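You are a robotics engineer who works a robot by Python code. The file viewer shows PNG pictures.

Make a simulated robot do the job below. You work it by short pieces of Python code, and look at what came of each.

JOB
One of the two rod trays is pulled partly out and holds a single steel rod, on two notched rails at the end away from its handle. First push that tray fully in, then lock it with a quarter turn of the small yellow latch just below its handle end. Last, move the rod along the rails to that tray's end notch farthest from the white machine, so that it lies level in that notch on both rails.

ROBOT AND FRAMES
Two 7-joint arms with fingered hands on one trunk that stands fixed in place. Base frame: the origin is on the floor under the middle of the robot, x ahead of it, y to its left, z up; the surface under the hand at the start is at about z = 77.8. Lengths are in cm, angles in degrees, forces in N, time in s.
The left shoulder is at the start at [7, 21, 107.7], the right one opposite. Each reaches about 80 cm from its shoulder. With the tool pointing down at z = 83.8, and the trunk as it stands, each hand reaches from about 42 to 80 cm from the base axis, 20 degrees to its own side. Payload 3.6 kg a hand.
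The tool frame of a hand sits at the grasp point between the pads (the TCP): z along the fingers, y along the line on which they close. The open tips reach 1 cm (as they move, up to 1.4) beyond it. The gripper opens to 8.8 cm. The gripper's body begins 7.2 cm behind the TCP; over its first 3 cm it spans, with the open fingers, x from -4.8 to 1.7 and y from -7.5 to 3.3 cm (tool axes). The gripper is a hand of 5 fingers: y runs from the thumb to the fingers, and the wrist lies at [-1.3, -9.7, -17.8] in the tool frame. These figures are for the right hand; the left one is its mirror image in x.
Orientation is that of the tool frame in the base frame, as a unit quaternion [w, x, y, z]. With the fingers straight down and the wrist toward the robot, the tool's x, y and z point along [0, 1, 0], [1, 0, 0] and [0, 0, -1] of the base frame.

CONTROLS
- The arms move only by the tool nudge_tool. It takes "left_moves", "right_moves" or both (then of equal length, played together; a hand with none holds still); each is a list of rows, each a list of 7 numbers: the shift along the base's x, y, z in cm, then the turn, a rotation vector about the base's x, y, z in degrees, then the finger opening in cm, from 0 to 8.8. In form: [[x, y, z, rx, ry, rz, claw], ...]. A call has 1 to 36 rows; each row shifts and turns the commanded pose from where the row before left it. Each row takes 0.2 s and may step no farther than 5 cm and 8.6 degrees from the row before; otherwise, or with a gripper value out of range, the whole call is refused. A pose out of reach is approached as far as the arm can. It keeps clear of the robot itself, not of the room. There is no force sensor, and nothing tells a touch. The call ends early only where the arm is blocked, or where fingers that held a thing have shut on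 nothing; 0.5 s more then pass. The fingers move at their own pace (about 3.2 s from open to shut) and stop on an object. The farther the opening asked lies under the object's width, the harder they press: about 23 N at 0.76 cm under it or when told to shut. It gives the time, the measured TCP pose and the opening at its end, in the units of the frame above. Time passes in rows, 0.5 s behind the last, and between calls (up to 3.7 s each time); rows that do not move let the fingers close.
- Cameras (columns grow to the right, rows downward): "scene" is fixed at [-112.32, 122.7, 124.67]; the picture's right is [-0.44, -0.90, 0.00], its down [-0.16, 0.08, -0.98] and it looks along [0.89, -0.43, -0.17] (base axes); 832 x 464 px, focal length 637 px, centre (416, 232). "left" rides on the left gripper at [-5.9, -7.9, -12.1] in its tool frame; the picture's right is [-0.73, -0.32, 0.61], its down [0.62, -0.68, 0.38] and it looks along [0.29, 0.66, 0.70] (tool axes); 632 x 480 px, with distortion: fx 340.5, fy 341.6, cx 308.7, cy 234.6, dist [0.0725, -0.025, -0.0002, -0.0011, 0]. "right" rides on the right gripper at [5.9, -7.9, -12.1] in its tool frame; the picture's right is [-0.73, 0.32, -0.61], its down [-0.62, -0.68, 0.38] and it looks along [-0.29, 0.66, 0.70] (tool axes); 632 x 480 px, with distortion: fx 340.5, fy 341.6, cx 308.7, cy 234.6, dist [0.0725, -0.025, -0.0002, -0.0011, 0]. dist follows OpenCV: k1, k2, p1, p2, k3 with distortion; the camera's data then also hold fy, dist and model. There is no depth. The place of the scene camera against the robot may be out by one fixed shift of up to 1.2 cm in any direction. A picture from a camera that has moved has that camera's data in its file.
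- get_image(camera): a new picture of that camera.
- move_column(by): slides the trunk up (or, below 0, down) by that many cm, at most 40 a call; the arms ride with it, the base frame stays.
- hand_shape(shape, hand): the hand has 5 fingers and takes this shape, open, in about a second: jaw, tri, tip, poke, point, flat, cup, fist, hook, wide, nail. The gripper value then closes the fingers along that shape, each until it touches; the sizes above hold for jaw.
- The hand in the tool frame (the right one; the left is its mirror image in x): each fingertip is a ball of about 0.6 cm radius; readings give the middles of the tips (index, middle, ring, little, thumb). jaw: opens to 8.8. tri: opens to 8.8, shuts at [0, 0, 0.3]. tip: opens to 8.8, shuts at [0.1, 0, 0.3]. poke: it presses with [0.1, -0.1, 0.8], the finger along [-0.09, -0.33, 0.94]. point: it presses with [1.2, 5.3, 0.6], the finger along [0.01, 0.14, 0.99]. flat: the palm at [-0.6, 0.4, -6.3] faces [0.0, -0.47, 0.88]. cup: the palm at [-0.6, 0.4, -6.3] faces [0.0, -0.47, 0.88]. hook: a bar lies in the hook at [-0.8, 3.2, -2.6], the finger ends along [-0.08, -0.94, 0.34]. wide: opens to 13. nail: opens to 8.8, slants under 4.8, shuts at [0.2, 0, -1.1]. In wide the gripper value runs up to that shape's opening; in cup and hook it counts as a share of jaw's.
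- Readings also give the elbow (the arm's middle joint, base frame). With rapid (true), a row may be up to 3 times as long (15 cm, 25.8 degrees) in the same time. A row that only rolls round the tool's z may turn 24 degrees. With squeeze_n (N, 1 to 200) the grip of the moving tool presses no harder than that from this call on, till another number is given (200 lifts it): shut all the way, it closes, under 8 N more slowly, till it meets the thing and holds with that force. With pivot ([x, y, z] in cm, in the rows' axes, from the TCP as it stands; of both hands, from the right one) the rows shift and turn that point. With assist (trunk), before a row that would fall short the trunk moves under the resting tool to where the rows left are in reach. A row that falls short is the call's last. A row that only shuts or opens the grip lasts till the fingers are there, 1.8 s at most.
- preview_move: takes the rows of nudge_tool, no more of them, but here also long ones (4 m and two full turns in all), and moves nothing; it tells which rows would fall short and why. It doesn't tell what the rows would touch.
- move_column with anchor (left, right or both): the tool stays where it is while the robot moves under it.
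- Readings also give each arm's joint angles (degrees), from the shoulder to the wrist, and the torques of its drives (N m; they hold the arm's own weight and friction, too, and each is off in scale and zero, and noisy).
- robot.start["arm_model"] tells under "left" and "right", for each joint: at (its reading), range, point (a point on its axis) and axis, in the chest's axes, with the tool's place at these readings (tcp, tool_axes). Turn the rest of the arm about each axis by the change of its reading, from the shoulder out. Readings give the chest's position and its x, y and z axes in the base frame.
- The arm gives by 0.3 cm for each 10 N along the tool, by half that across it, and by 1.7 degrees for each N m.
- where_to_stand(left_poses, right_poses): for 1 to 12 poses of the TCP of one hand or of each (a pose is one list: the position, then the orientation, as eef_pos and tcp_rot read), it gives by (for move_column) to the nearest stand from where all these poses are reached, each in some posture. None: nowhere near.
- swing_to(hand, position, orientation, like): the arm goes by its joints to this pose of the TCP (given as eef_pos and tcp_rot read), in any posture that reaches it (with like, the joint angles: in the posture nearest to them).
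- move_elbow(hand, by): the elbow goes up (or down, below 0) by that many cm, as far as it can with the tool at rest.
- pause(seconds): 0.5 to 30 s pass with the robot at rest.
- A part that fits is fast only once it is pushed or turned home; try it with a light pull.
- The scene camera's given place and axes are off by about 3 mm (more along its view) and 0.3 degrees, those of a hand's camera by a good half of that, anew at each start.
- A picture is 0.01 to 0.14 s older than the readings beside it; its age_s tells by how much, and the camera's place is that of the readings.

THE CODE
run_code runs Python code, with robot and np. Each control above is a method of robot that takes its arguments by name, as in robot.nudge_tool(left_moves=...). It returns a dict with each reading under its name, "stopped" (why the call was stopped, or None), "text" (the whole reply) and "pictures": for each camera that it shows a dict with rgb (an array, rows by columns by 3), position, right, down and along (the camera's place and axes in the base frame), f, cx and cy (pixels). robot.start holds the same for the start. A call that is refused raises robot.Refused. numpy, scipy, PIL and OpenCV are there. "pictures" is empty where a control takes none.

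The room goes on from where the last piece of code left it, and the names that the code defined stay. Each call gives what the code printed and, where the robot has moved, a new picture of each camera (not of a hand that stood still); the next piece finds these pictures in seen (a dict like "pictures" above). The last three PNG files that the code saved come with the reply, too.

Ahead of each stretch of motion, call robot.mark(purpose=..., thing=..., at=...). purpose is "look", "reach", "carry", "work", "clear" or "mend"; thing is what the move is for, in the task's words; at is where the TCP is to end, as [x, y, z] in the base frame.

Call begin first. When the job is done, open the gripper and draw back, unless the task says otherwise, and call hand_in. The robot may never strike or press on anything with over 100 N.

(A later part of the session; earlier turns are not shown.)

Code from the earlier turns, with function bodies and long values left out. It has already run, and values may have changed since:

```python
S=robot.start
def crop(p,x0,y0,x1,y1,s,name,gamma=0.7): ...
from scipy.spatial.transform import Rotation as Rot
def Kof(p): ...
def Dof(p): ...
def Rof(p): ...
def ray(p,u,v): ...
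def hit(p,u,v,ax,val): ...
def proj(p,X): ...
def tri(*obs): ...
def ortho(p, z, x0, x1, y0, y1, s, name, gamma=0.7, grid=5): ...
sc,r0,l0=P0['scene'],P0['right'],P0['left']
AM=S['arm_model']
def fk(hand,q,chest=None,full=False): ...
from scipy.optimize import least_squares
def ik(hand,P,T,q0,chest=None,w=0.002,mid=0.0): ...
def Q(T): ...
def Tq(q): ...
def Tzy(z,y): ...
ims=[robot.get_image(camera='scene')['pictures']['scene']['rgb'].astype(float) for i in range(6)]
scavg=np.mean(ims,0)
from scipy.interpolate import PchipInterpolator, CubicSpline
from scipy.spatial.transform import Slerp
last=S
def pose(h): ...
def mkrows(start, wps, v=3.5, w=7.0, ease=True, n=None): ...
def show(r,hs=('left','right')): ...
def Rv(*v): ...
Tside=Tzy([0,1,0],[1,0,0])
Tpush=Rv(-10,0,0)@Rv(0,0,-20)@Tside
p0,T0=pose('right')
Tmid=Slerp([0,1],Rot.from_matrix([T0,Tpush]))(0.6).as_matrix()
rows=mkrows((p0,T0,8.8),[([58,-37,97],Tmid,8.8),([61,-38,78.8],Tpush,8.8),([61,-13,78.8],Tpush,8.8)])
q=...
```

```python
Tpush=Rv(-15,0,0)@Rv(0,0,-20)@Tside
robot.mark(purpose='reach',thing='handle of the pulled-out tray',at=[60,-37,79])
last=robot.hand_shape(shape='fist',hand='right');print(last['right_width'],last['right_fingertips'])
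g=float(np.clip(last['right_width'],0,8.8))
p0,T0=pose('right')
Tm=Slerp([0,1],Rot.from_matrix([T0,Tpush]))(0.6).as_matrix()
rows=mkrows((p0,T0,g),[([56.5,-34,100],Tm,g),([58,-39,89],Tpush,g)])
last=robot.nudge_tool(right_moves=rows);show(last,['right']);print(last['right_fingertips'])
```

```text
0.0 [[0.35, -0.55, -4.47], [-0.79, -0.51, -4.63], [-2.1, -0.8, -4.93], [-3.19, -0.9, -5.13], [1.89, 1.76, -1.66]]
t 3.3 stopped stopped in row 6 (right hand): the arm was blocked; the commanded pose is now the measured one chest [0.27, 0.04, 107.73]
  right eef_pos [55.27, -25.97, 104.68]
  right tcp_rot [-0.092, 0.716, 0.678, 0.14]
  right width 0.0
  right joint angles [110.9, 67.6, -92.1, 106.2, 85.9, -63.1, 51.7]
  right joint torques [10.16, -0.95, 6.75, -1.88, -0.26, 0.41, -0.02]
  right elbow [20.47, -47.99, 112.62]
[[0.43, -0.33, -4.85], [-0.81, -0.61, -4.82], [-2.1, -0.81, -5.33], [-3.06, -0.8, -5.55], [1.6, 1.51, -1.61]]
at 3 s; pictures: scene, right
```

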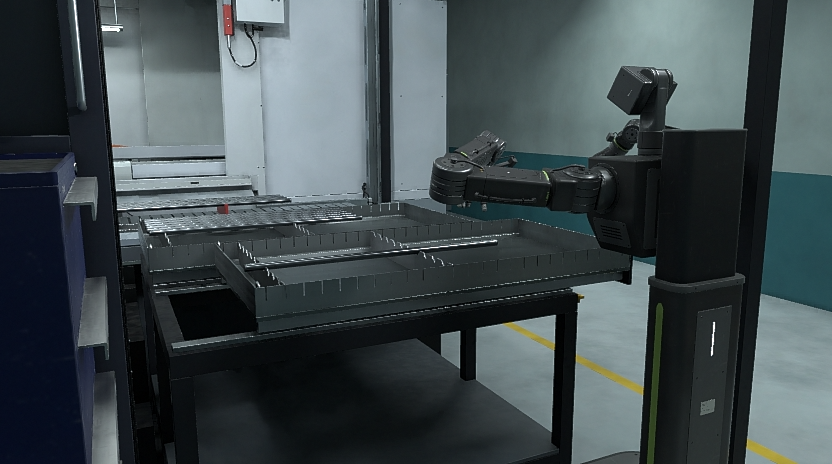

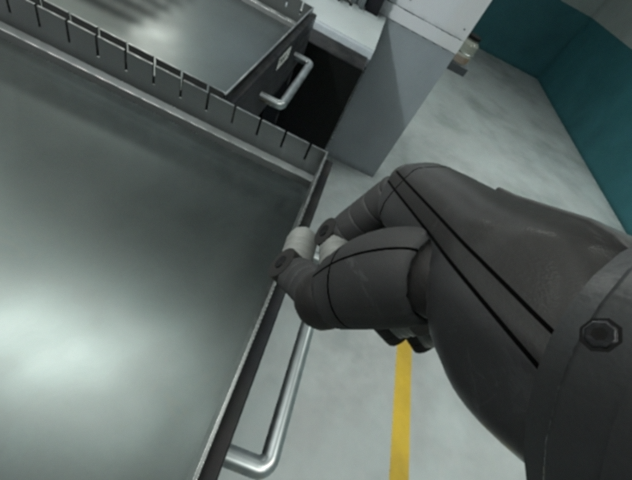

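```python
print(last['text'])
print(np.array(rows));print(p0+np.cumsum(np.array(rows)[:,:3],0))
r1=seen['right'];sc1=seen['scene']
crop(sc1,560,0,832,464,2.5,'a.png',0.5)
for uv in [(754,5),(787,5),(746,120),(777,120),(760,300),(746,455),(731,455)]:
    print(uv,[hit(sc,*uv,1,y).round(1) for y in (-30,-45,-55,-65,-75)])
```

```text
time: 3.3
left_eef_pos: [44.8, 26.8, 99.54]
left_tcp_rot: [-0.001, 0.707, 0.707, 0.0]
left_width: 8.81
left_shape: jaw
left_fingertips: [[-0.5, 4.94, 0.18], [0.88, 5.0, 0.31], [2.27, 4.96, -0.05], [3.55, 4.76, -1.58], [0.0, -4.95, 0.13]]
left_joint angles: [105.1, 76.1, -85.4, 130.9, 75.0, -80.9, 55.8]
left_joint torques: [4.85, -2.24, 4.21, -1.17, -0.41, 0.29, 0.05]
left_elbow: [16.94, 50.3, 110.93]
right_eef_pos: [55.27, -25.97, 104.68]
right_tcp_rot: [-0.092, 0.716, 0.678, 0.14]
right_width: 0.0
right_shape: fist
right_fingertips: [[0.43, -0.33, -4.85], [-0.81, -0.61, -4.82], [-2.1, -0.81, -5.33], [-3.06, -0.8, -5.55], [1.6, 1.51, -1.61]]
right_joint angles: [110.9, 67.6, -92.1, 106.2, 85.9, -63.1, 51.7]
right_joint torques: [10.16, -0.95, 6.75, -1.88, -0.26, 0.41, -0.02]
right_elbow: [20.47, -47.99, 112.62]
right joints allow a turn about the tool's z of: [80.0, -90.0]
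trunk travel left (down, up): [-61.4, 32.6]
chest position: [0.27, 0.04, 107.73]
chest axes: [[1.0, 0.0, -0.003], [0.0, 1.0, -0.0004], [0.003, 0.0004, 1.0]]
stopped in row 6 (right hand): the arm was blocked; the commanded pose is now the measured one
[[ 0.13 -1.06 -0.05  2.15 -0.5  -0.37  0.  ]
 [ 0.25 -2.06 -0.22  4.29 -0.99 -0.75  0.  ]
 [ 0.35 -2.78 -0.55  6.13 -1.42 -1.07  0.  ]
 [ 0.35 -2.58 -0.79  6.13 -1.42 -1.07  0.  ]
 [ 0.34 -2.36 -0.99  6.13 -1.42 -1.07  0.  ]
 [ 0.34 -2.12 -1.14  6.13 -1.42 -1.07  0.  ]
 [ 0.33 -1.87 -1.25  6.13 -1.42 -1.07  0.  ]
 [ 0.33 -1.59 -1.31  6.13 -1.42 -1.07  0.  ]
 [ 0.32 -1.37 -1.5   6.13 -1.42 -1.07  0.  ]
 [ 0.32 -1.25 -1.96  6.13 -1.42 -1.07  0.  ]
 [ 0.31 -1.09 -2.33  6.13 -1.42 -1.07  0.  ]
 [ 0.31 -0.9  -2.6   6.13 -1.42 -1.07  0.  ]
 [ 0.21 -0.49 -1.92  4.29 -0.99 -0.75  0.  ]
 [ 0.1  -0.2  -0.98  2.15 -0.5  -0.37  0.  ]]
[[ 54.16 -18.33 106.53]
 [ 54.4  -20.39 106.31]
 [ 54.75 -23.18 105.77]
 [ 55.1  -25.76 104.97]
 [ 55.44 -28.12 103.99]
 [ 55.77 -30.24 102.84]
 [ 56.11 -32.11 101.59]
 [ 56.43 -33.7  100.28]
 [ 56.75 -35.07  98.78]
 [ 57.07 -36.32  96.83]
 [ 57.38 -37.41  94.5 ]
 [ 57.68 -38.31  91.91]
 [ 57.9  -38.8   89.98]
 [ 58.   -39.    89.  ]]
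(754, 5) [array([  4. , -30. , 153.8]), array([ 15.4, -45. , 156.7]), array([ 23. , -55. , 158.6]), array([ 30.6, -65. , 160.5]), array([ 38.2, -75. , 162.4])]
(787, 5) [array([ -5.1, -30. , 152.4]), array([  5.5, -45. , 155.1]), array([ 12.5, -55. , 156.9]), array([ 19.5, -65. , 158.8]), array([ 26.5, -75. , 160.6])]
(746, 120) [array([  3.4, -30. , 124.7]), array([ 14.7, -45. , 124.7]), array([ 22.3, -55. , 124.7]), array([ 29.9, -65. , 124.7]), array([ 37.5, -75. , 124.7])]
(777, 120) [array([ -5.4, -30. , 124.7]), array([  5.2, -45. , 124.7]), array([ 12.2, -55. , 124.7]), array([ 19.2, -65. , 124.7]), array([ 26.2, -75. , 124.7])]
(760, 300) [array([ -5.5, -30. ,  77.9]), array([  5. , -45. ,  73.3]), array([ 12. , -55. ,  70.2]), array([ 19. , -65. ,  67.2]), array([ 26. , -75. ,  64.1])]
(746, 455) [array([ -5.7, -30. ,  33.7]), array([  4.7, -45. ,  24.8]), array([ 11.7, -55. ,  18.8]), array([ 18.7, -65. ,  12.9]), array([ 25.7, -75. ,   6.9])]
(731, 455) [array([ -1.2, -30. ,  31.5]), array([  9.7, -45. ,  22.3]), array([ 17. , -55. ,  16.2]), array([ 24.2, -65. ,  10.1]), array([ 31.5, -75. ,   4. ])]
at 3 s; pictures: a.png
```

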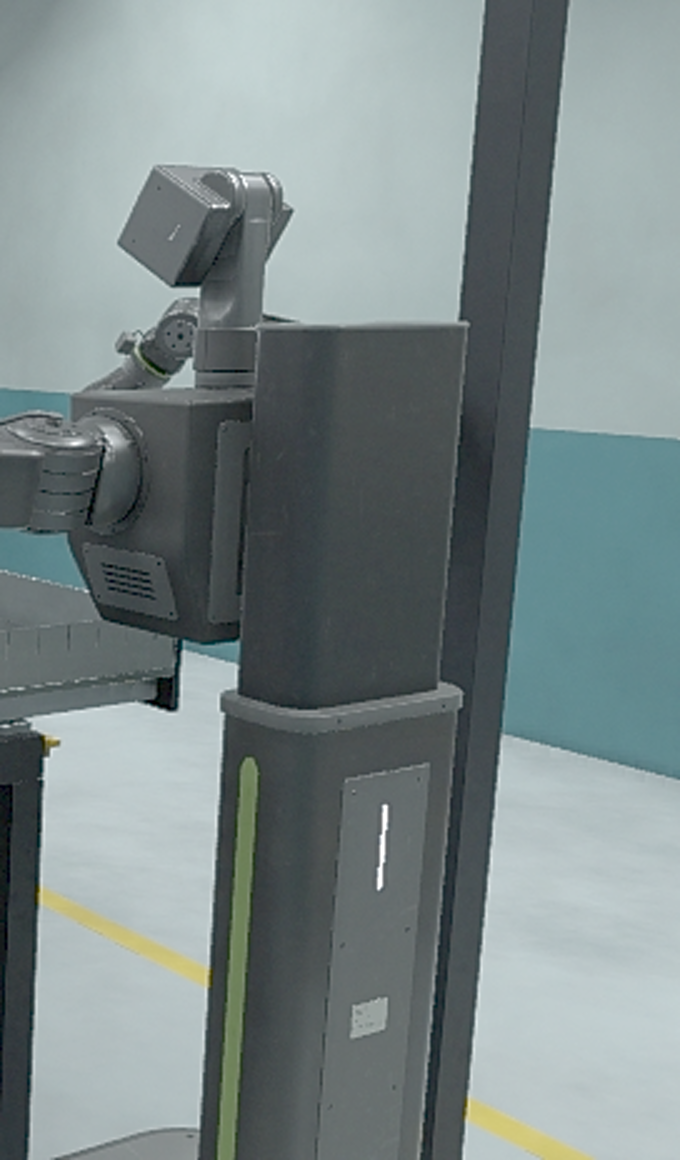

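```python
crop(r1,180,380,330,480,7,'a.png');crop(r1,200,0,400,200,5,'b.png')
print('near bend',tri((r0,180+275/4,180+1035/4),(r1,263,466)))
print('corner',tri((r0,130+873/4,637/4),(r1,328,152)))
print('t2 handle',tri((r0,130+712/4,343/4),(r1,280,105)),tri((r0,130+840/4,180/4),(r1,308,63)))
def jac(h,q,chest=None):
    p,t=fk(h,q,chest);J=np.zeros((6,7))
    for i in range(7):
        d=np.zeros(7);d[i]=.01;p2,t2=fk(h,q+d,chest)
        J[:,i]=np.r_[p2-p,Rot.from_matrix(t2@t.T).as_rotvec()*30]/.01
    return p,t,J
def postd(pts):
    best=1e9
    for a,b in ((1,3),(3,4),(4,5)):
        for s in np.linspace(0,1,12):
            p=pts[a]*(1-s)+pts[b]*s
            best=min(best,np.hypot(max(15-p[0],0,p[0]-21.5),max(p[1]+53.2,0)))
    return best
def sim(h,q,rows,chest=None,every=1):
    q=np.array(q,float);P,T=fk(h,q,chest);rg=np.array(AM[h]['range'])
    for i,r in enumerate(rows):
        P=P+r[:3];T=Rv(*r[3:6])@T
        q,e=ik(h,P,T,q,chest,w=0.003)
        pts=fk(h,q,chest,True)[2]
        if i%every==0 or i==len(rows)-1: print(i+1,P.round(1),q.round(),'err %.2f'%e,'elb',pts[3].round(1),'post %.1f'%postd(pts))
    return q
sim('right',S['right_joint angles'],rows[:5]);print()
p0,T0=pose('right')
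Tpush=Rv(-20,0,0)@Rv(0,0,-25)@Tside
Tm=Slerp([0,1],Rot.from_matrix([T0,Tpush]))(0.35).as_matrix()
rowsA=mkrows((p0,T0,0),[([65,-33,95],Tm,0),([65,-37.5,86],Slerp([0,1],Rot.from_matrix([T0,Tpush]))(0.75).as_matrix(),0),([63,-36.5,79],Tpush,0)])
q=sim('right',last['right_joint angles'],rowsA)
q=sim('right',q,[[0,3,0,0,0,0,0]]*8)
```

```text
near bend (array([ 54.35, -32.6 ,  77.81]), [0.01, 0.01])
corner (array([ 99.41, -26.47,  84.59]), [0.1, 0.1])
t2 handle (array([118.25, -13.11,  78.18]), [0.04, 0.04]) (array([142.18, -13.07,  79.36]), [0.02, 0.02])
1 [ 54.  -18.4 106.7] [117.  50. -94. 106.  81. -79.  58.] err 0.00 elb [ 26.6 -42.7 117.6] post 11.7
2 [ 54.2 -20.4 106.5] [116.  55. -93. 107.  82. -75.  57.] err 0.00 elb [ 25.  -44.5 116.4] post 9.4
3 [ 54.6 -23.2 105.9] [114.  61. -93. 107.  83. -70.  55.] err 0.00 elb [ 22.8 -46.6 114.6] post 6.7
4 [ 54.9 -25.8 105.1] [111.  67. -92. 106.  85. -64.  53.] err 0.00 elb [ 20.6 -48.2 113. ] post 5.0
5 [ 55.2 -28.2 104.2] [109.  72. -92. 105.  89. -57.  49.] err 0.00 elb [ 18.6 -49.3 111.6] post 3.9

1 [ 56.  -26.6 104.2] [109.  67. -92. 104.  86. -61.  50.] err 0.00 elb [ 20.7 -48.2 112.5] post 5.0
2 [ 58.2 -27.7 102.9] [107.  67. -93.  99.  87. -56.  48.] err 0.00 elb [ 21.2 -48.1 111.9] post 5.1
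3 [ 61.  -29.3 100.9] [102.  66. -93.  92.  91. -49.  43.] err 0.00 elb [ 22.  -47.8 110.9] post 5.5
4 [ 63.1 -30.8  98.8] [ 98.  65. -92.  86.  95. -43.  38.] err 0.00 elb [ 22.6 -47.5 109.7] post 5.8
5 [ 64.4 -32.3  96.5] [ 92.  65. -91.  82. 101. -37.  32.] err 0.00 elb [ 22.8 -47.5 108.4] post 5.9
6 [ 64.6 -33.8  94.1] [ 86.  66. -89.  80. 109. -31.  24.] err 0.00 elb [ 22.1 -47.8 106.8] post 5.4
7 [ 64.6 -35.6  91.5] [ 76.  67. -82.  76. 122. -27.  12.] err 0.00 elb [ 21.4 -48.1 104.5] post 5.1
8 [ 64.6 -37.1  88.6] [ 62.  65. -70.  71. 137. -26.  -3.] err 0.00 elb [ 20.9 -47.8 101.6] post 5.1
9 [ 64.6 -37.6  85.7] [ 50.  62. -59.  67. 148. -26. -15.] err 0.00 elb [ 20.7 -46.9  98.3] post 5.8
10 [ 63.9 -37.4  82.6] [ 39.  58. -48.  64. 156. -28. -25.] err 0.00 elb [ 20.  -45.9  95. ] post 6.5
11 [ 63.  -37.   80.3] [ 32.  54. -41.  62. 160. -29. -32.] err 0.00 elb [ 19.2 -44.9  92.7] post 7.1
12 [ 62.6 -36.6  79.1] [ 29.  53. -38.  62. 162. -30. -35.] err 0.00 elb [ 18.9 -44.3  91.5] post 7.5
1 [ 62.6 -33.6  79.1] [ 28.  52. -38.  68. 162. -24. -35.] err 0.00 elb [ 18.4 -44.2  91. ] post 8.1
2 [ 62.6 -30.6  79.1] [ 27.  51. -39.  73. 162. -18. -35.] err 0.00 elb [ 18.3 -43.9  90.5] post 8.8
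3 [ 62.6 -27.6  79.1] [ 27.  50. -40.  77. 161. -13. -35.] err 0.00 elb [ 18.4 -43.4  90. ] post 9.6
4 [ 62.6 -24.6  79.1] [ 27.  49. -41.  80. 161.  -9. -35.] err 0.00 elb [ 18.7 -42.8  89.4] post 10.4
5 [ 62.6 -21.6  79.1] [ 27.  47. -43.  83. 160.  -4. -35.] err 0.00 elb [ 19.2 -42.1  88.9] post 11.1
6 [ 62.6 -18.6  79.1] [ 28.  45. -45.  85. 160.   0. -36.] err 0.00 elb [ 19.8 -41.2  88.3] post 12.0
7 [ 62.6 -15.6  79.1] [ 29.  42. -47.  87. 159.   5. -36.] err 0.00 elb [ 20.5 -40.1  87.7] post 13.1
8 [ 62.6 -12.6  79.1] [ 30.  39. -49.  88. 159.   8. -37.] err 0.00 elb [ 21.3 -38.8  87.1] post 14.4
at 3 s; pictures: a.png, b.png
```

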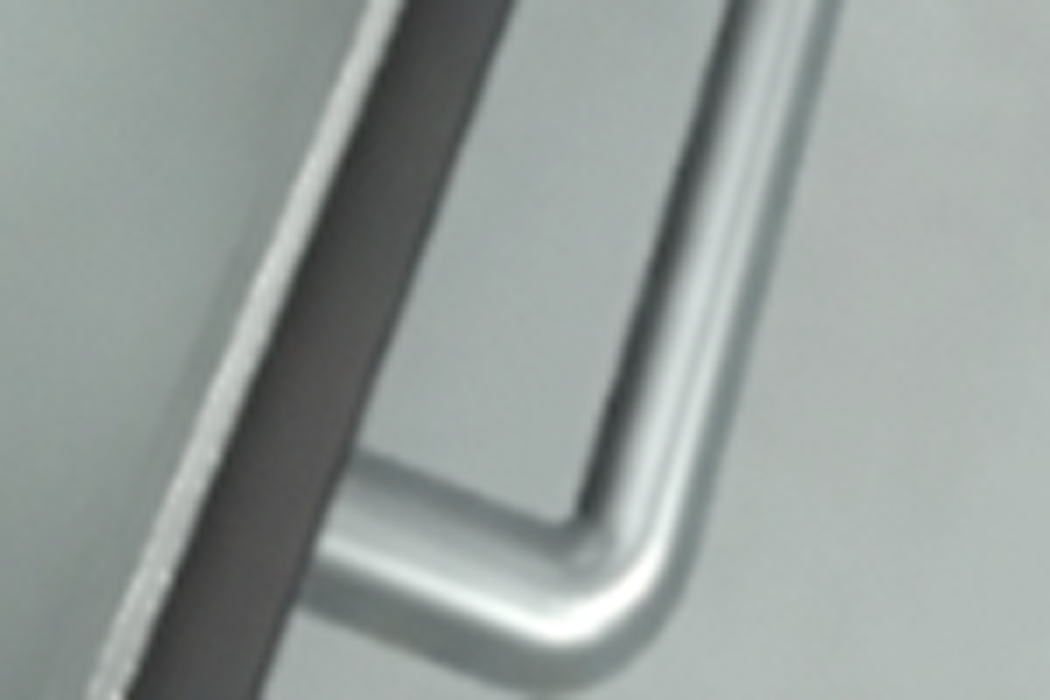

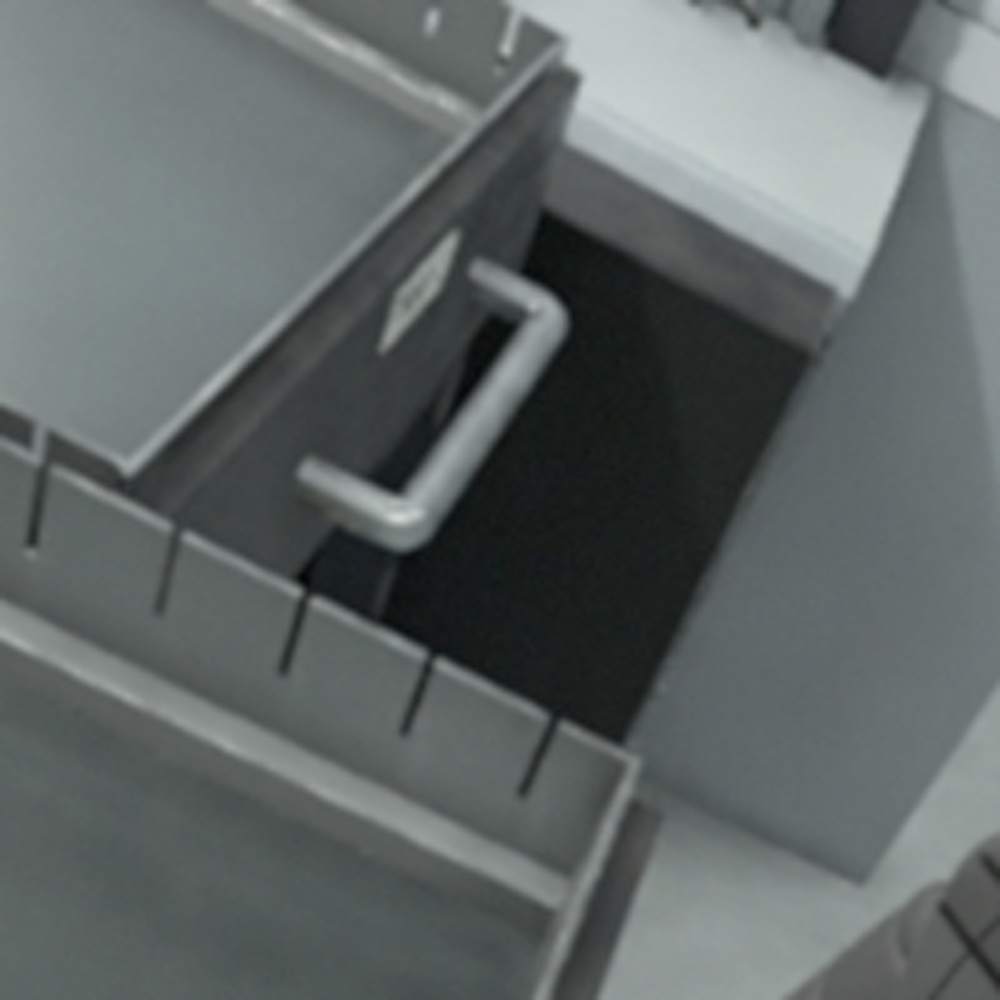

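```python
def mix(A,B,s): return Slerp([0,1],Rot.from_matrix([A,B]))(s).as_matrix()
Tpush=Rv(-25,0,0)@Rv(0,0,-28)@Tside
print(Tpush, Tpush@np.array([-1.4,0.5,-1.5]))
rowsA=mkrows((p0,T0,0),[([70,-27,100],mix(T0,Tpush,.1),0),([73,-35.5,88],mix(T0,Tpush,.5),0),([67.5,-35,78.8],Tpush,0)])
q=sim('right',last['right_joint angles'],rowsA)
q=sim('right',q,[[0,3,0,0,0,0,0]]*8)
print(robot.preview_move(right_moves=rowsA+[[0,3,0,0,0,0,0]]*8)['text'])
```

```text
[[ 0.    0.88  0.47]
 [ 0.42 -0.43  0.8 ]
 [ 0.91  0.2  -0.37]] [-0.26 -2.   -0.61]
1 [ 56.4 -26.1 104.7] [110.  66. -92. 103.  86. -62.  50.] err 0.00 elb [ 21.4 -47.8 113. ] post 5.4
2 [ 59.3 -26.1 104.4] [108.  62. -92.  96.  87. -60.  48.] err 0.00 elb [ 23.3 -46.6 113.1] post 6.8
3 [ 63.2 -26.3 103.5] [106.  56. -92.  86.  89. -56.  43.] err 0.00 elb [ 25.7 -45.  112.9] post 9.3
4 [ 66.3 -26.6 102.4] [103.  52. -92.  77.  91. -54.  39.] err 0.00 elb [ 27.7 -43.3 112.4] post 11.7
5 [ 68.7 -26.9 101.1] [100.  48. -91.  70.  92. -51.  35.] err 0.00 elb [ 29.2 -42.1 111.7] post 13.5
6 [ 70.  -27.4  99.6] [ 97.  47. -90.  66.  94. -48.  32.] err 0.00 elb [ 29.7 -41.7 110.7] post 14.2
7 [ 71.  -29.2  97.3] [ 92.  48. -88.  63.  98. -43.  28.] err 0.00 elb [ 29.5 -42.  108.9] post 13.8
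8 [ 71.8 -31.8  94.5] [ 86.  49. -84.  58. 105. -39.  19.] err 0.00 elb [ 29.3 -42.2 106.6] post 13.5
9 [ 72.3 -34.3  91.5] [ 79.  48. -78.  51. 113. -37.   8.] err 0.00 elb [ 29.4 -41.9 104.1] post 13.8
10 [ 72.6 -35.6  88.6] [ 73.  46. -71.  45. 120. -36.  -1.] err 0.00 elb [ 29.4 -41.3 101.8] post 14.3
11 [ 72.3 -35.6  86.1] [ 66.  46. -64.  45. 126. -32.  -8.] err 0.00 elb [ 28.7 -41.2  99.3] post 14.0
12 [ 71.2 -35.6  83.7] [ 57.  46. -56.  47. 133. -29. -15.] err 0.00 elb [ 27.1 -41.5  96.5] post 13.0
13 [ 69.4 -35.4  81.4] [ 47.  46. -46.  51. 140. -27. -22.] err 0.00 elb [ 24.9 -41.6  93.6] post 12.0
14 [ 67.9 -35.2  79.7] [ 39.  45. -38.  53. 145. -27. -27.] err 0.00 elb [ 23.2 -41.5  91.4] post 11.6
15 [ 67.1 -35.1  78.9] [ 35.  44. -35.  55. 147. -27. -30.] err 0.00 elb [ 22.3 -41.2  90.3] post 11.5
1 [ 67.1 -32.1  78.9] [ 34.  44. -36.  61. 146. -21. -29.] err 0.00 elb [ 21.9 -41.2  89.9] post 11.8
2 [ 67.1 -29.1  78.9] [ 34.  44. -39.  66. 146. -15. -27.] err 0.00 elb [ 21.8 -41.   89.6] post 12.1
3 [ 67.1 -26.1  78.9] [ 34.  43. -42.  69. 145. -10. -26.] err 0.00 elb [ 22.  -40.7  89.4] post 12.5
4 [ 67.1 -23.1  78.9] [ 35.  42. -46.  73. 145.  -5. -25.] err 0.00 elb [ 22.4 -40.2  89.3] post 13.0
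5 [ 67.1 -20.1  78.9] [ 37.  41. -50.  75. 145.   0. -24.] err 0.00 elb [ 23.1 -39.6  89.2] post 13.7
6 [ 67.1 -17.1  78.9] [ 38.  40. -54.  77. 146.   5. -24.] err 0.00 elb [ 23.9 -38.8  89.2] post 14.6
7 [ 67.1 -14.1  78.9] [ 40.  37. -57.  78. 147.   9. -25.] err 0.00 elb [ 24.8 -37.8  89. ] post 15.8
8 [ 67.1 -11.1  78.9] [ 41.  35. -60.  78. 148.  13. -26.] err 0.00 elb [ 25.7 -36.5  88.8] post 17.2
every row is in reach
right fingertips at the last pose, as now bent (base frame): [[64.6, -14.7, 81.0], [64.5, -15.0, 79.8], [64.1, -15.9, 78.8], [63.9, -16.5, 78.0], [67.9, -12.3, 81.2]]
at 3 s; pictures: scene
```

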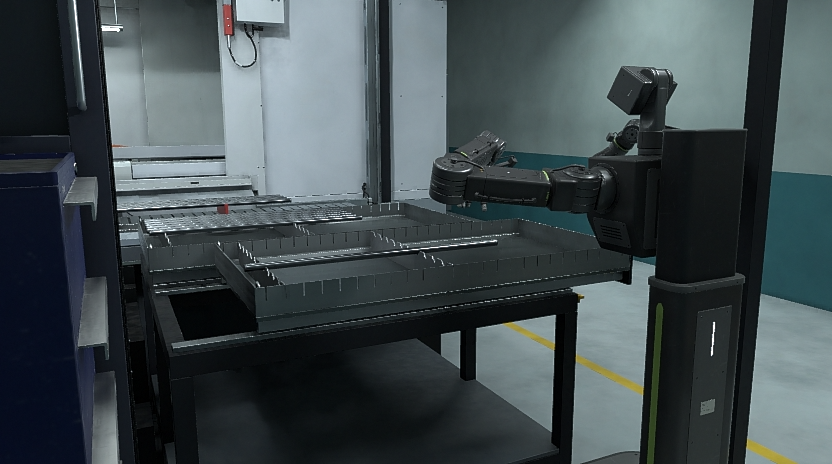

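```python
Tpush=Rv(-17,0,0)@Rv(0,0,-28)@Tside
rowsA=mkrows((p0,T0,0),[([69,-27,100],mix(T0,Tpush,.1),0),([72,-35.5,88],mix(T0,Tpush,.45),0),([66.5,-35,78.9],Tpush,0)],v=3,w=6)
q=sim('right',last['right_joint angles'],rowsA,every=3)
pv=robot.preview_move(right_moves=rowsA)['text'];print(pv)
if pv.startswith('every row'):
    robot.mark(purpose='reach',thing='handle of the pulled-out tray',at=[66.5,-35,78.9])
    last=robot.nudge_tool(right_moves=rowsA);show(last,['right'])
```

```text
1 [ 56.1 -26.1 104.7] [110.  66. -92. 103.  86. -62.  51.] err 0.00 elb [ 21.2 -47.9 112.9] post 5.3
4 [ 64.8 -26.5 102.7] [104.  54. -92.  82.  90. -54.  41.] err 0.00 elb [ 26.6 -44.3 112.5] post 10.3
7 [ 69.4 -28.   98.6] [ 96.  50. -90.  69.  95. -45.  33.] err 0.00 elb [ 28.8 -42.6 110. ] post 12.9
10 [ 71.3 -34.3  91.3] [ 79.  50. -78.  54. 114. -37.   9.] err 0.00 elb [ 28.6 -42.7 104.2] post 12.7
13 [ 71.1 -35.6  85.2] [ 62.  47. -62.  47. 131. -32.  -9.] err 0.00 elb [ 27.6 -41.9  98.3] post 12.8
16 [ 67.8 -35.3  80.5] [ 40.  45. -40.  52. 148. -30. -26.] err 0.00 elb [ 23.5 -41.5  91.8] post 11.6
18 [ 66.1 -35.1  79. ] [ 33.  44. -32.  54. 153. -30. -31.] err 0.00 elb [ 21.6 -41.1  89.6] post 11.4
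every row is in reach
right fingertips at the last pose, as now bent (base frame): [[63.6, -38.9, 80.6], [63.5, -39.1, 79.4], [63.1, -39.8, 78.2], [63.0, -40.3, 77.3], [66.9, -36.7, 81.1]]
t 8.2 stopped None chest [0.29, 0.01, 107.7]
  right eef_pos [66.39, -35.08, 79.0]
  right tcp_rot [-0.271, 0.654, 0.448, 0.546]
  right width 0.0
  right joint angles [30.6, 40.7, -23.7, 54.4, 141.1, -31.5, -24.5]
  right joint torques [11.97, 6.63, 3.99, 3.42, 0.3, -0.17, -0.07]
  right elbow [21.71, -40.17, 88.55]
at 8 s; pictures: scene, right
```

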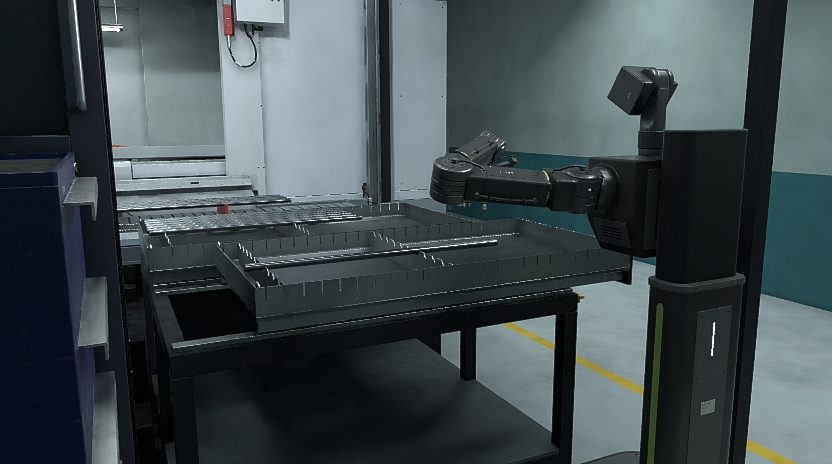

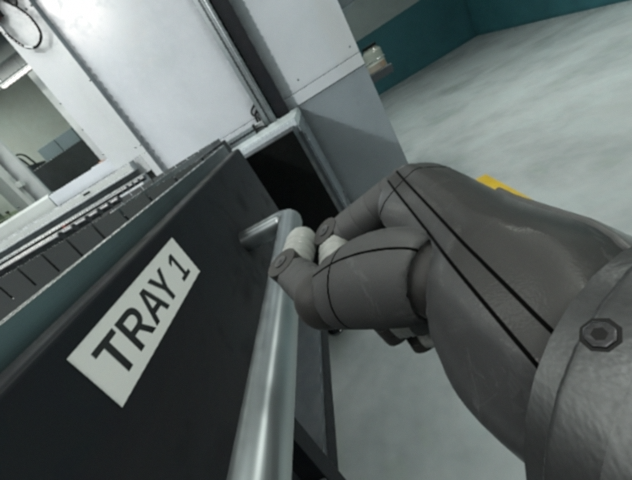

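```python
r2=seen['right']
robot.mark(purpose='work',thing='push the pulled-out tray fully in',at=[66.5,-12.2,78.9])
p0,T0=pose('right')
rows=mkrows((p0,T0,0),[(p0+[0,20,0],T0,0)],v=1.3)
last=robot.nudge_tool(right_moves=rows);show(last,['right']);print(last['right_fingertips'])
l1=robot.get_image(camera='left')['pictures']['left']
ortho(l1,85.1,25,120,-10,90,10,'b.png')
```

```text
t 12.4 stopped None chest [0.14, -0.12, 107.82]
  right eef_pos [66.17, -15.66, 79.11]
  right tcp_rot [-0.268, 0.655, 0.451, 0.544]
  right width 0.0
  right joint angles [32.8, 36.6, -46.7, 78.0, 128.7, 3.0, -6.0]
  right joint torques [11.73, -1.13, 1.19, 6.47, 0.03, -1.07, 0.09]
  right elbow [22.71, -37.64, 87.1]
[[0.43, -0.33, -4.85], [-0.81, -0.61, -4.82], [-2.09, -0.9, -5.33], [-3.06, -0.8, -5.55], [1.6, 1.51, -1.61]]
at 12 s; pictures: scene, right, b.png
```

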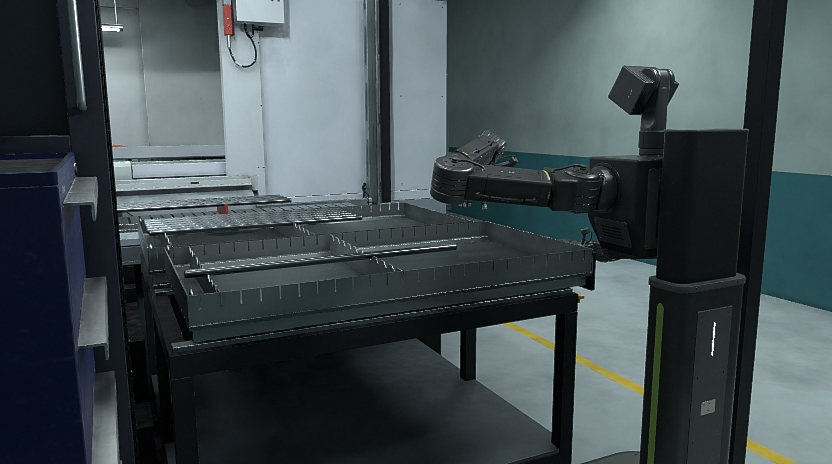

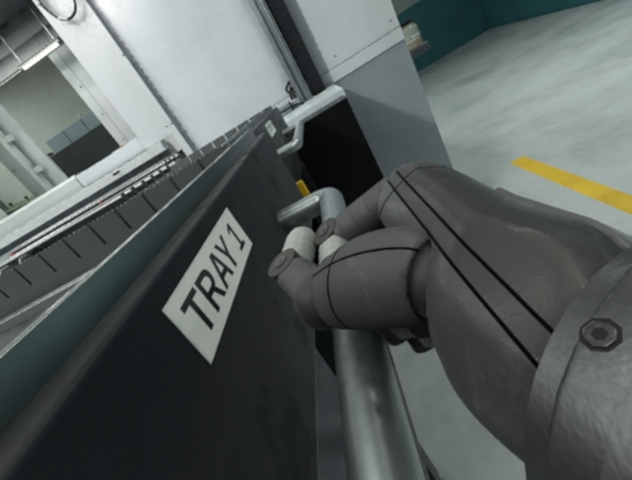

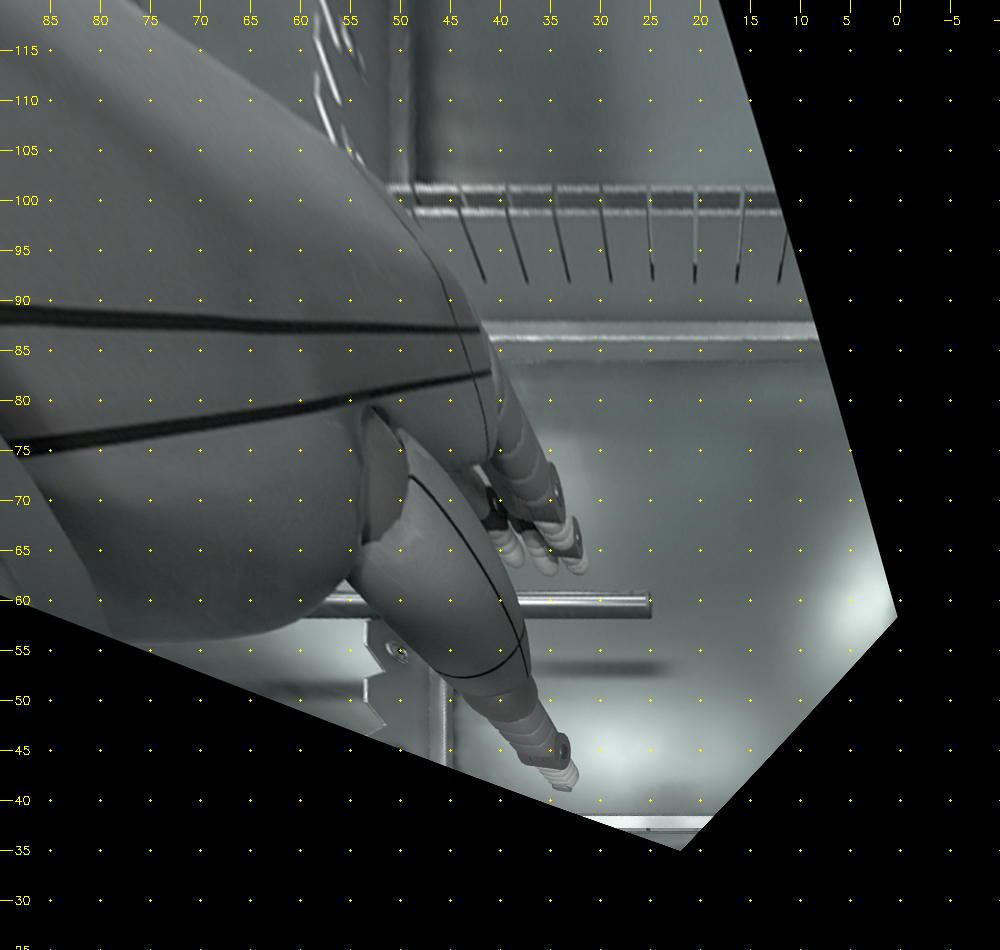

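```python
r3=seen['right']
rows=[[0,d,0,0,0,0,0] for d in (.5,.9,1,.9,.7,.5,.35,.3)]
last=robot.nudge_tool(right_moves=rows);show(last,['right'])
l2=robot.get_image(camera='left')['pictures']['left']
ortho(l2,85.1,25,120,-10,90,10,'b.png')
r4=robot.get_image(camera='right')['pictures']['right']
crop(r4,240,90,400,250,6,'a.png')
```

```text
t 14.4 stopped None chest [0.14, -0.21, 107.91]
  right eef_pos [66.17, -10.95, 79.06]
  right tcp_rot [-0.268, 0.654, 0.452, 0.544]
  right width 0.0
  right joint angles [36.6, 33.5, -54.1, 78.9, 135.7, 10.1, -11.7]
  right joint torques [9.72, -3.75, -1.38, 7.2, 0.07, -2.03, 0.05]
  right elbow [24.41, -36.13, 87.45]
at 14 s; pictures: scene, right, b.png, a.png
```

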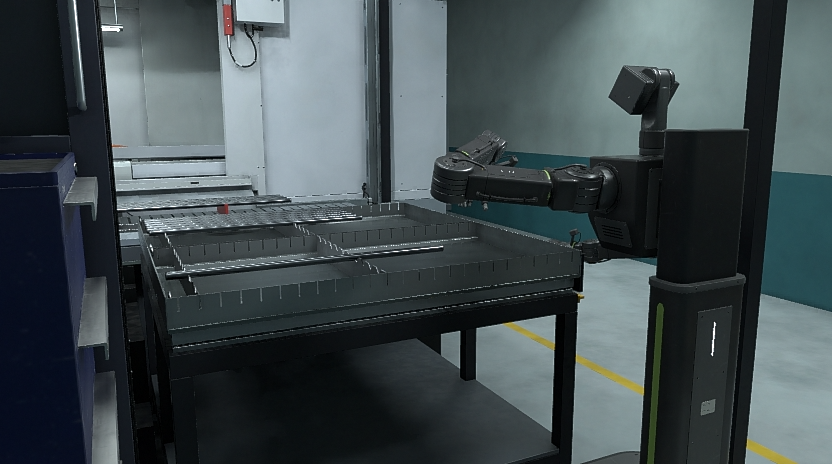

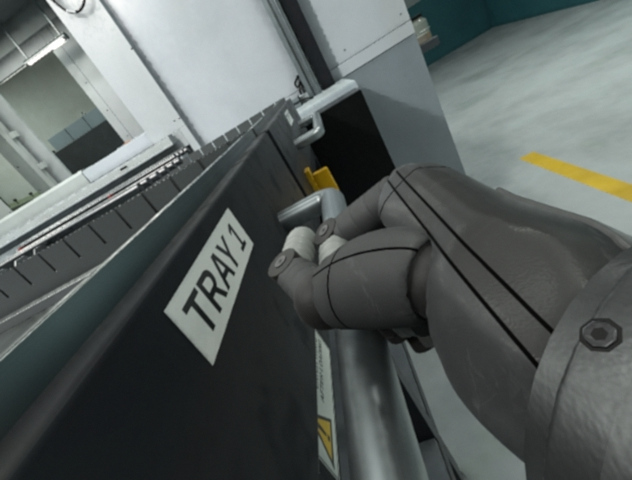

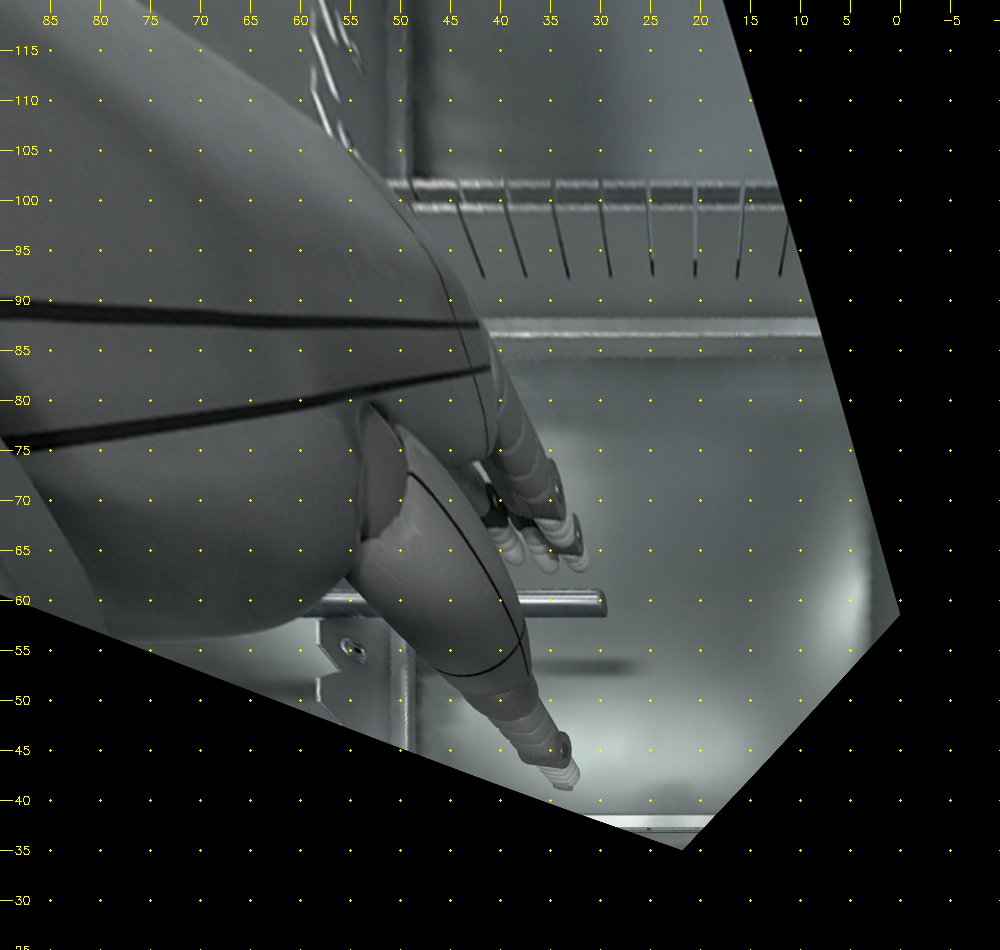

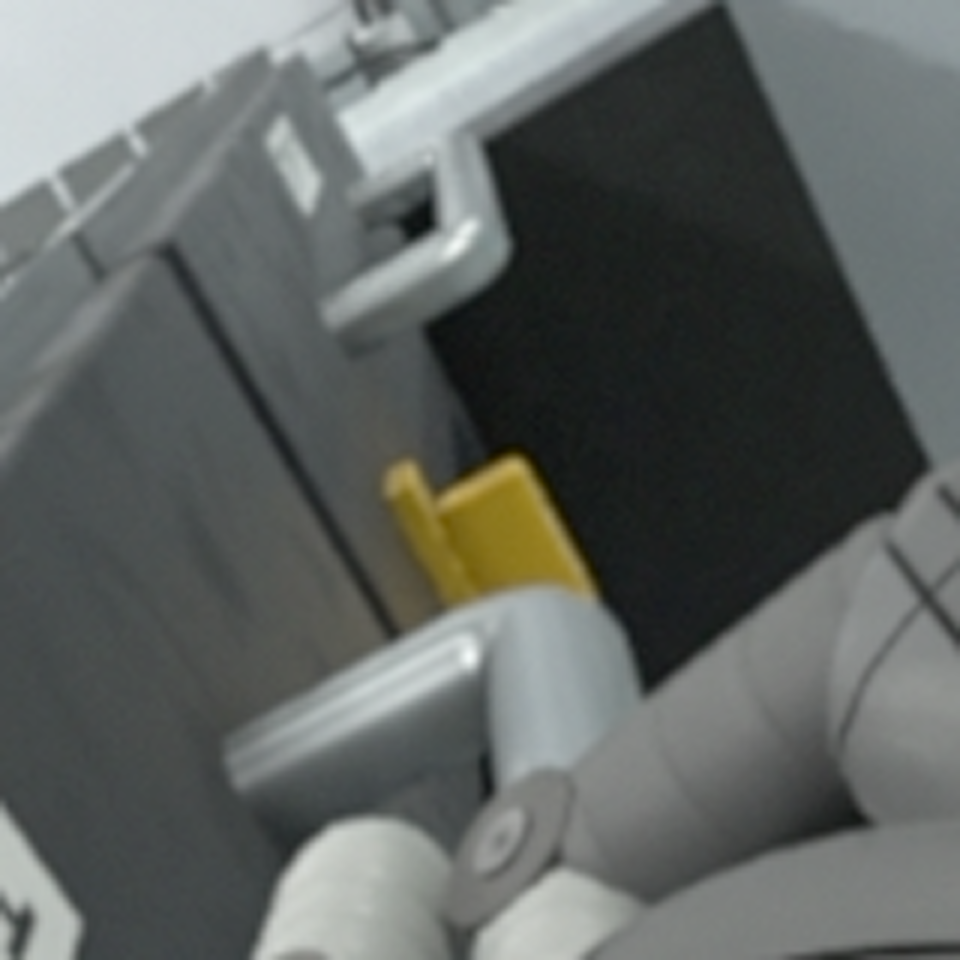

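```python
for y in (-8.6,-9): print('tongue top',hit(r4,240+400/6,90+465/6,1,y))
print(tri((r4,240+400/6,90+468/6),(r3,299.5,181.5)))
for uv in [(400,468),(440,495),(520,458),(598,597)]: print(hit(r4,240+uv[0]/6,90+uv[1]/6,0,104))
p0,T0=pose('right')
Tl=Tzy([0,1,0],[0,0,-1])
rowsB=mkrows((p0,T0,0),[([61,-18,78],mix(T0,Tl,.22),0),([44,-20,71],Tl,0)],v=3,w=6.5)
q=sim('right',last['right_joint angles'],rowsB)
print(robot.preview_move(right_moves=rowsB)['text'])
```

```text
tongue top [112.54  -8.6   74.26]
tongue top [109.32  -9.    74.94]
(array([133.07,  -6.81,  68.63]), [1.43, 1.43])
[104.    -9.63  76.  ]
[104.   -10.17  74.93]
[104.   -12.34  74.77]
[104.   -12.42  70.66]
1 [ 65.6 -11.6  79.1] [ 38.  36. -57.  81. 140.  11. -11.] err 0.00 elb [ 24.3 -37.3  88.1] post 16.2
2 [ 64.6 -13.4  78.9] [ 40.  42. -62.  84. 146.  11.  -9.] err 0.00 elb [ 24.  -39.5  89.9] post 13.9
3 [ 63.1 -15.8  78.6] [ 44.  48. -69.  87. 154.  10.  -7.] err 0.00 elb [ 23.5 -42.   92.4] post 11.4
4 [ 61.7 -17.4  78.3] [ 49.  53. -76.  89. 161.   8.  -5.] err 0.00 elb [ 23.2 -43.8  94.8] post 9.6
5 [ 60.2 -18.   77.9] [ 57.  56. -86.  91. 164.   7.   2.] err 0.00 elb [ 23.5 -44.8  97.1] post 8.6
6 [ 58.8 -18.3  77.5] [ 64.  58. -97.  93. 164.   5.  11.] err 0.00 elb [ 23.8 -45.4  99.3] post 8.1
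7 [ 57.4 -18.6  77.1] [  71.   59. -106.   94.  164.    3.   18.] err 0.00 elb [ 24.1 -45.8 101.1] post 7.9
8 [ 56.  -18.8  76.6] [  76.   59. -113.   95.  164.   -0.   25.] err 0.00 elb [ 24.2 -46.  102.4] post 7.7
9 [ 54.7 -19.   76.1] [  80.   59. -118.   95.  164.   -4.   30.] err 0.00 elb [ 24.3 -46.1 103.4] post 7.6
10 [ 53.3 -19.2  75.6] [  83.   59. -122.   95.  164.   -9.   35.] err 0.00 elb [ 24.3 -46.2 104.1] post 7.5
11 [ 51.9 -19.4  75.1] [  84.   60. -125.   95.  164.  -13.   40.] err 0.00 elb [ 24.3 -46.3 104.4] post 7.5
12 [ 50.6 -19.5  74.5] [  85.   60. -127.   94.  164.  -18.   44.] err 0.00 elb [ 24.3 -46.3 104.5] post 7.4
13 [ 49.2 -19.6  73.9] [  85.   60. -127.   93.  164.  -23.   47.] err 0.00 elb [ 24.3 -46.3 104.4] post 7.4
14 [ 47.9 -19.7  73.2] [  83.   59. -127.   92.  164.  -28.   51.] err 0.00 elb [ 24.2 -46.3 104. ] post 7.4
15 [ 46.6 -19.7  72.6] [  82.   59. -127.   90.  164.  -33.   54.] err 0.00 elb [ 24.2 -46.2 103.5] post 7.5
16 [ 45.3 -19.8  71.9] [  79.   59. -125.   88.  164.  -38.   57.] err 0.00 elb [ 24.2 -46.1 102.8] post 7.6
17 [ 44.4 -19.8  71.4] [  77.   59. -124.   87.  164.  -41.   59.] err 0.00 elb [ 24.2 -46.  102.1] post 7.7
18 [ 44.  -19.8  71.1] [  76.   58. -123.   86.  164.  -43.   60.] err 0.00 elb [ 24.2 -45.9 101.8] post 7.8
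every row is in reach
right fingertips at the last pose, as now bent (base frame): [[44.5, -23.9, 71.3], [43.3, -23.8, 71.5], [42.0, -24.4, 71.7], [41.0, -24.6, 71.7], [45.7, -20.7, 69.4]]
at 14 s; pictures: scene
```

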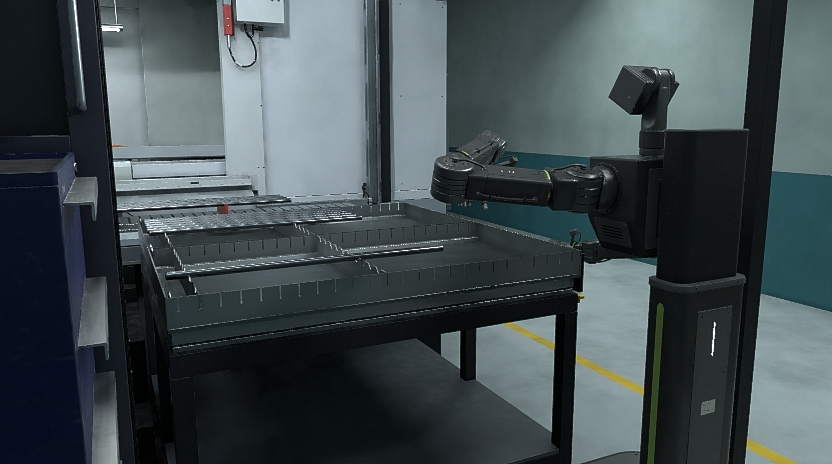

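```python
qc=np.array(last['right_joint angles'])
for j3 in (-60,-45,-30,-15):
    q,e=ik('right',[43,-18,70.5],Tl,np.array([25+(j3+45)*-.6,45,j3,86,105+(j3+45)*-.6,-45,100.]));pts=fk('right',q,full=True)[2];print(q.round(),round(e,2),pts[3],postd(pts))
qa,e=ik('right',[61,-17,77.5],Rv(-8,10,0)@T0,np.array([28,42,-48,86,122,-3,10.]));print(qa,e)
qb,e=ik('right',[43,-18,70.5],Tl,np.array([20,45,-38,86,100,-45,100.]))
def jrows(h,qs,N,g,chest=None):
    qs=np.array(qs);f=CubicSpline(np.r_[0,np.cumsum(np.linalg.norm(np.diff(qs,axis=0),axis=1))],qs,bc_type='natural');L=f.x[-1]
    ss=np.linspace(0,L,200);F=[fk(h,f(s),chest) for s in ss]
    d=np.r_[0,np.cumsum([max(np.linalg.norm(F[i+1][0]-F[i][0])/3,np.degrees(Rot.from_matrix(F[i+1][1]@F[i][1].T).magnitude())/7) for i in range(199)])]
    sp=np.ones(N);sp[[0,-1]]=.35;sp[[1,-2]]=.7;t=np.interp(np.r_[0,np.cumsum(sp)]/sp.sum()*d[-1],d,ss)
    F=[fk(h,f(s),chest) for s in t]
    return [[*map(float,F[i+1][0]-F[i][0]),*map(float,np.degrees(Rot.from_matrix(F[i+1][1]@F[i][1].T).as_rotvec())),g] for i in range(N)]
rowsB=jrows('right',[qc,qa,qb],18,0)
print(np.linalg.norm(np.array(rowsB)[:,3:6],axis=1).max())
q=sim('right',qc,rowsB)
```

```text
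[ 29.  58. -58.  89. 120. -55.  87.] 0.0 [ 17.15 -45.78  92.52] 7.419317174316134
[ 21.  55. -45.  89. 113. -61.  90.] 0.0 [ 15.82 -44.83  90.33] 8.37422489906512
[ 15.  50. -33.  89. 105. -67.  92.] 0.0 [ 14.63 -43.45  88.09] 9.756529529917064
[ 10.  45. -24.  89.  99. -73.  94.] 0.0 [ 13.69 -41.76  86.  ] 11.500683197183012
[ 52.15  53.26 -81.99  93.66 155.75  18.92 -12.73] 0.002347705996370913
7.781150158916321
1 [ 65.4 -11.4  79.6] [ 40.  38. -60.  82. 141.  13. -13.] err 0.00 elb [ 24.7 -37.9  89. ] post 15.7
2 [ 64.  -13.1  79.2] [ 45.  44. -68.  87. 149.  16. -16.] err 0.00 elb [ 24.5 -40.4  91.5] post 13.1
3 [ 62.1 -15.7  78.1] [ 48.  50. -75.  92. 156.  18. -18.] err 0.00 elb [ 23.7 -42.8  93.7] post 10.7
4 [ 60. -18.  77.] [ 50.  55. -79.  95. 162.  18. -18.] err 0.00 elb [ 22.4 -44.6  95.3] post 8.6
5 [ 57.6 -19.3  76.4] [ 51.  60. -83.  98. 164.  15. -12.] err 0.00 elb [ 21.2 -46.1  96.8] post 7.1
6 [ 55.9 -19.1  76.4] [ 51.  62. -84.  99. 164.  10.  -6.] err 0.00 elb [ 20.4 -46.7  97.2] post 6.5
7 [ 54.6 -18.2  76.8] [ 50.  62. -84. 100. 164.   5.   0.] err 0.00 elb [ 20.  -46.9  97.3] post 6.3
8 [ 53.4 -17.2  77.1] [ 50.  63. -83.  99. 164.  -1.   6.] err 0.00 elb [ 20.  -46.9  97.3] post 6.3
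9 [ 52.2 -16.1  77.4] [ 51.  62. -85.  99. 164.  -7.  11.] err 0.00 elb [ 20.1 -46.9  97.4] post 6.3
10 [ 51.  -15.2  77.5] [ 52.  62. -87.  98. 164. -13.  17.] err 0.00 elb [ 20.5 -46.8  97.6] post 6.4
11 [ 49.8 -14.6  77.3] [ 55.  62. -90.  97. 164. -19.  23.] err 0.00 elb [ 21.  -46.7  98. ] post 6.5
12 [ 48.6 -14.4  76.8] [ 58.  61. -95.  95. 164. -24.  30.] err 0.00 elb [ 21.6 -46.5  98.4] post 6.7
13 [ 47.4 -14.5  75.9] [ 61.  61. -99.  94. 163. -28.  37.] err 0.00 elb [ 22.1 -46.4  98.9] post 6.8
14 [ 46.3 -15.   74.8] [  64.   60. -104.   93.  161.  -32.   44.] err 0.00 elb [ 22.5 -46.3  99.4] post 7.0
15 [ 45.2 -15.7  73.5] [  66.   60. -108.   91.  160.  -35.   51.] err 0.00 elb [ 22.9 -46.2  99.8] post 7.2
16 [ 44.2 -16.7  72.1] [  68.   60. -112.   90.  159.  -38.   57.] err 0.00 elb [ 23.2 -46.1 100.2] post 7.3
17 [ 43.4 -17.6  71. ] [  70.   59. -115.   89.  158.  -40.   62.] err 0.00 elb [ 23.3 -46.1 100.4] post 7.3
18 [ 43.  -18.   70.5] [  70.   59. -116.   89.  157.  -40.   64.] err 0.00 elb [ 23.4 -46.1 100.5] post 7.4
at 14 s; pictures: none, as the robot has not moved
```

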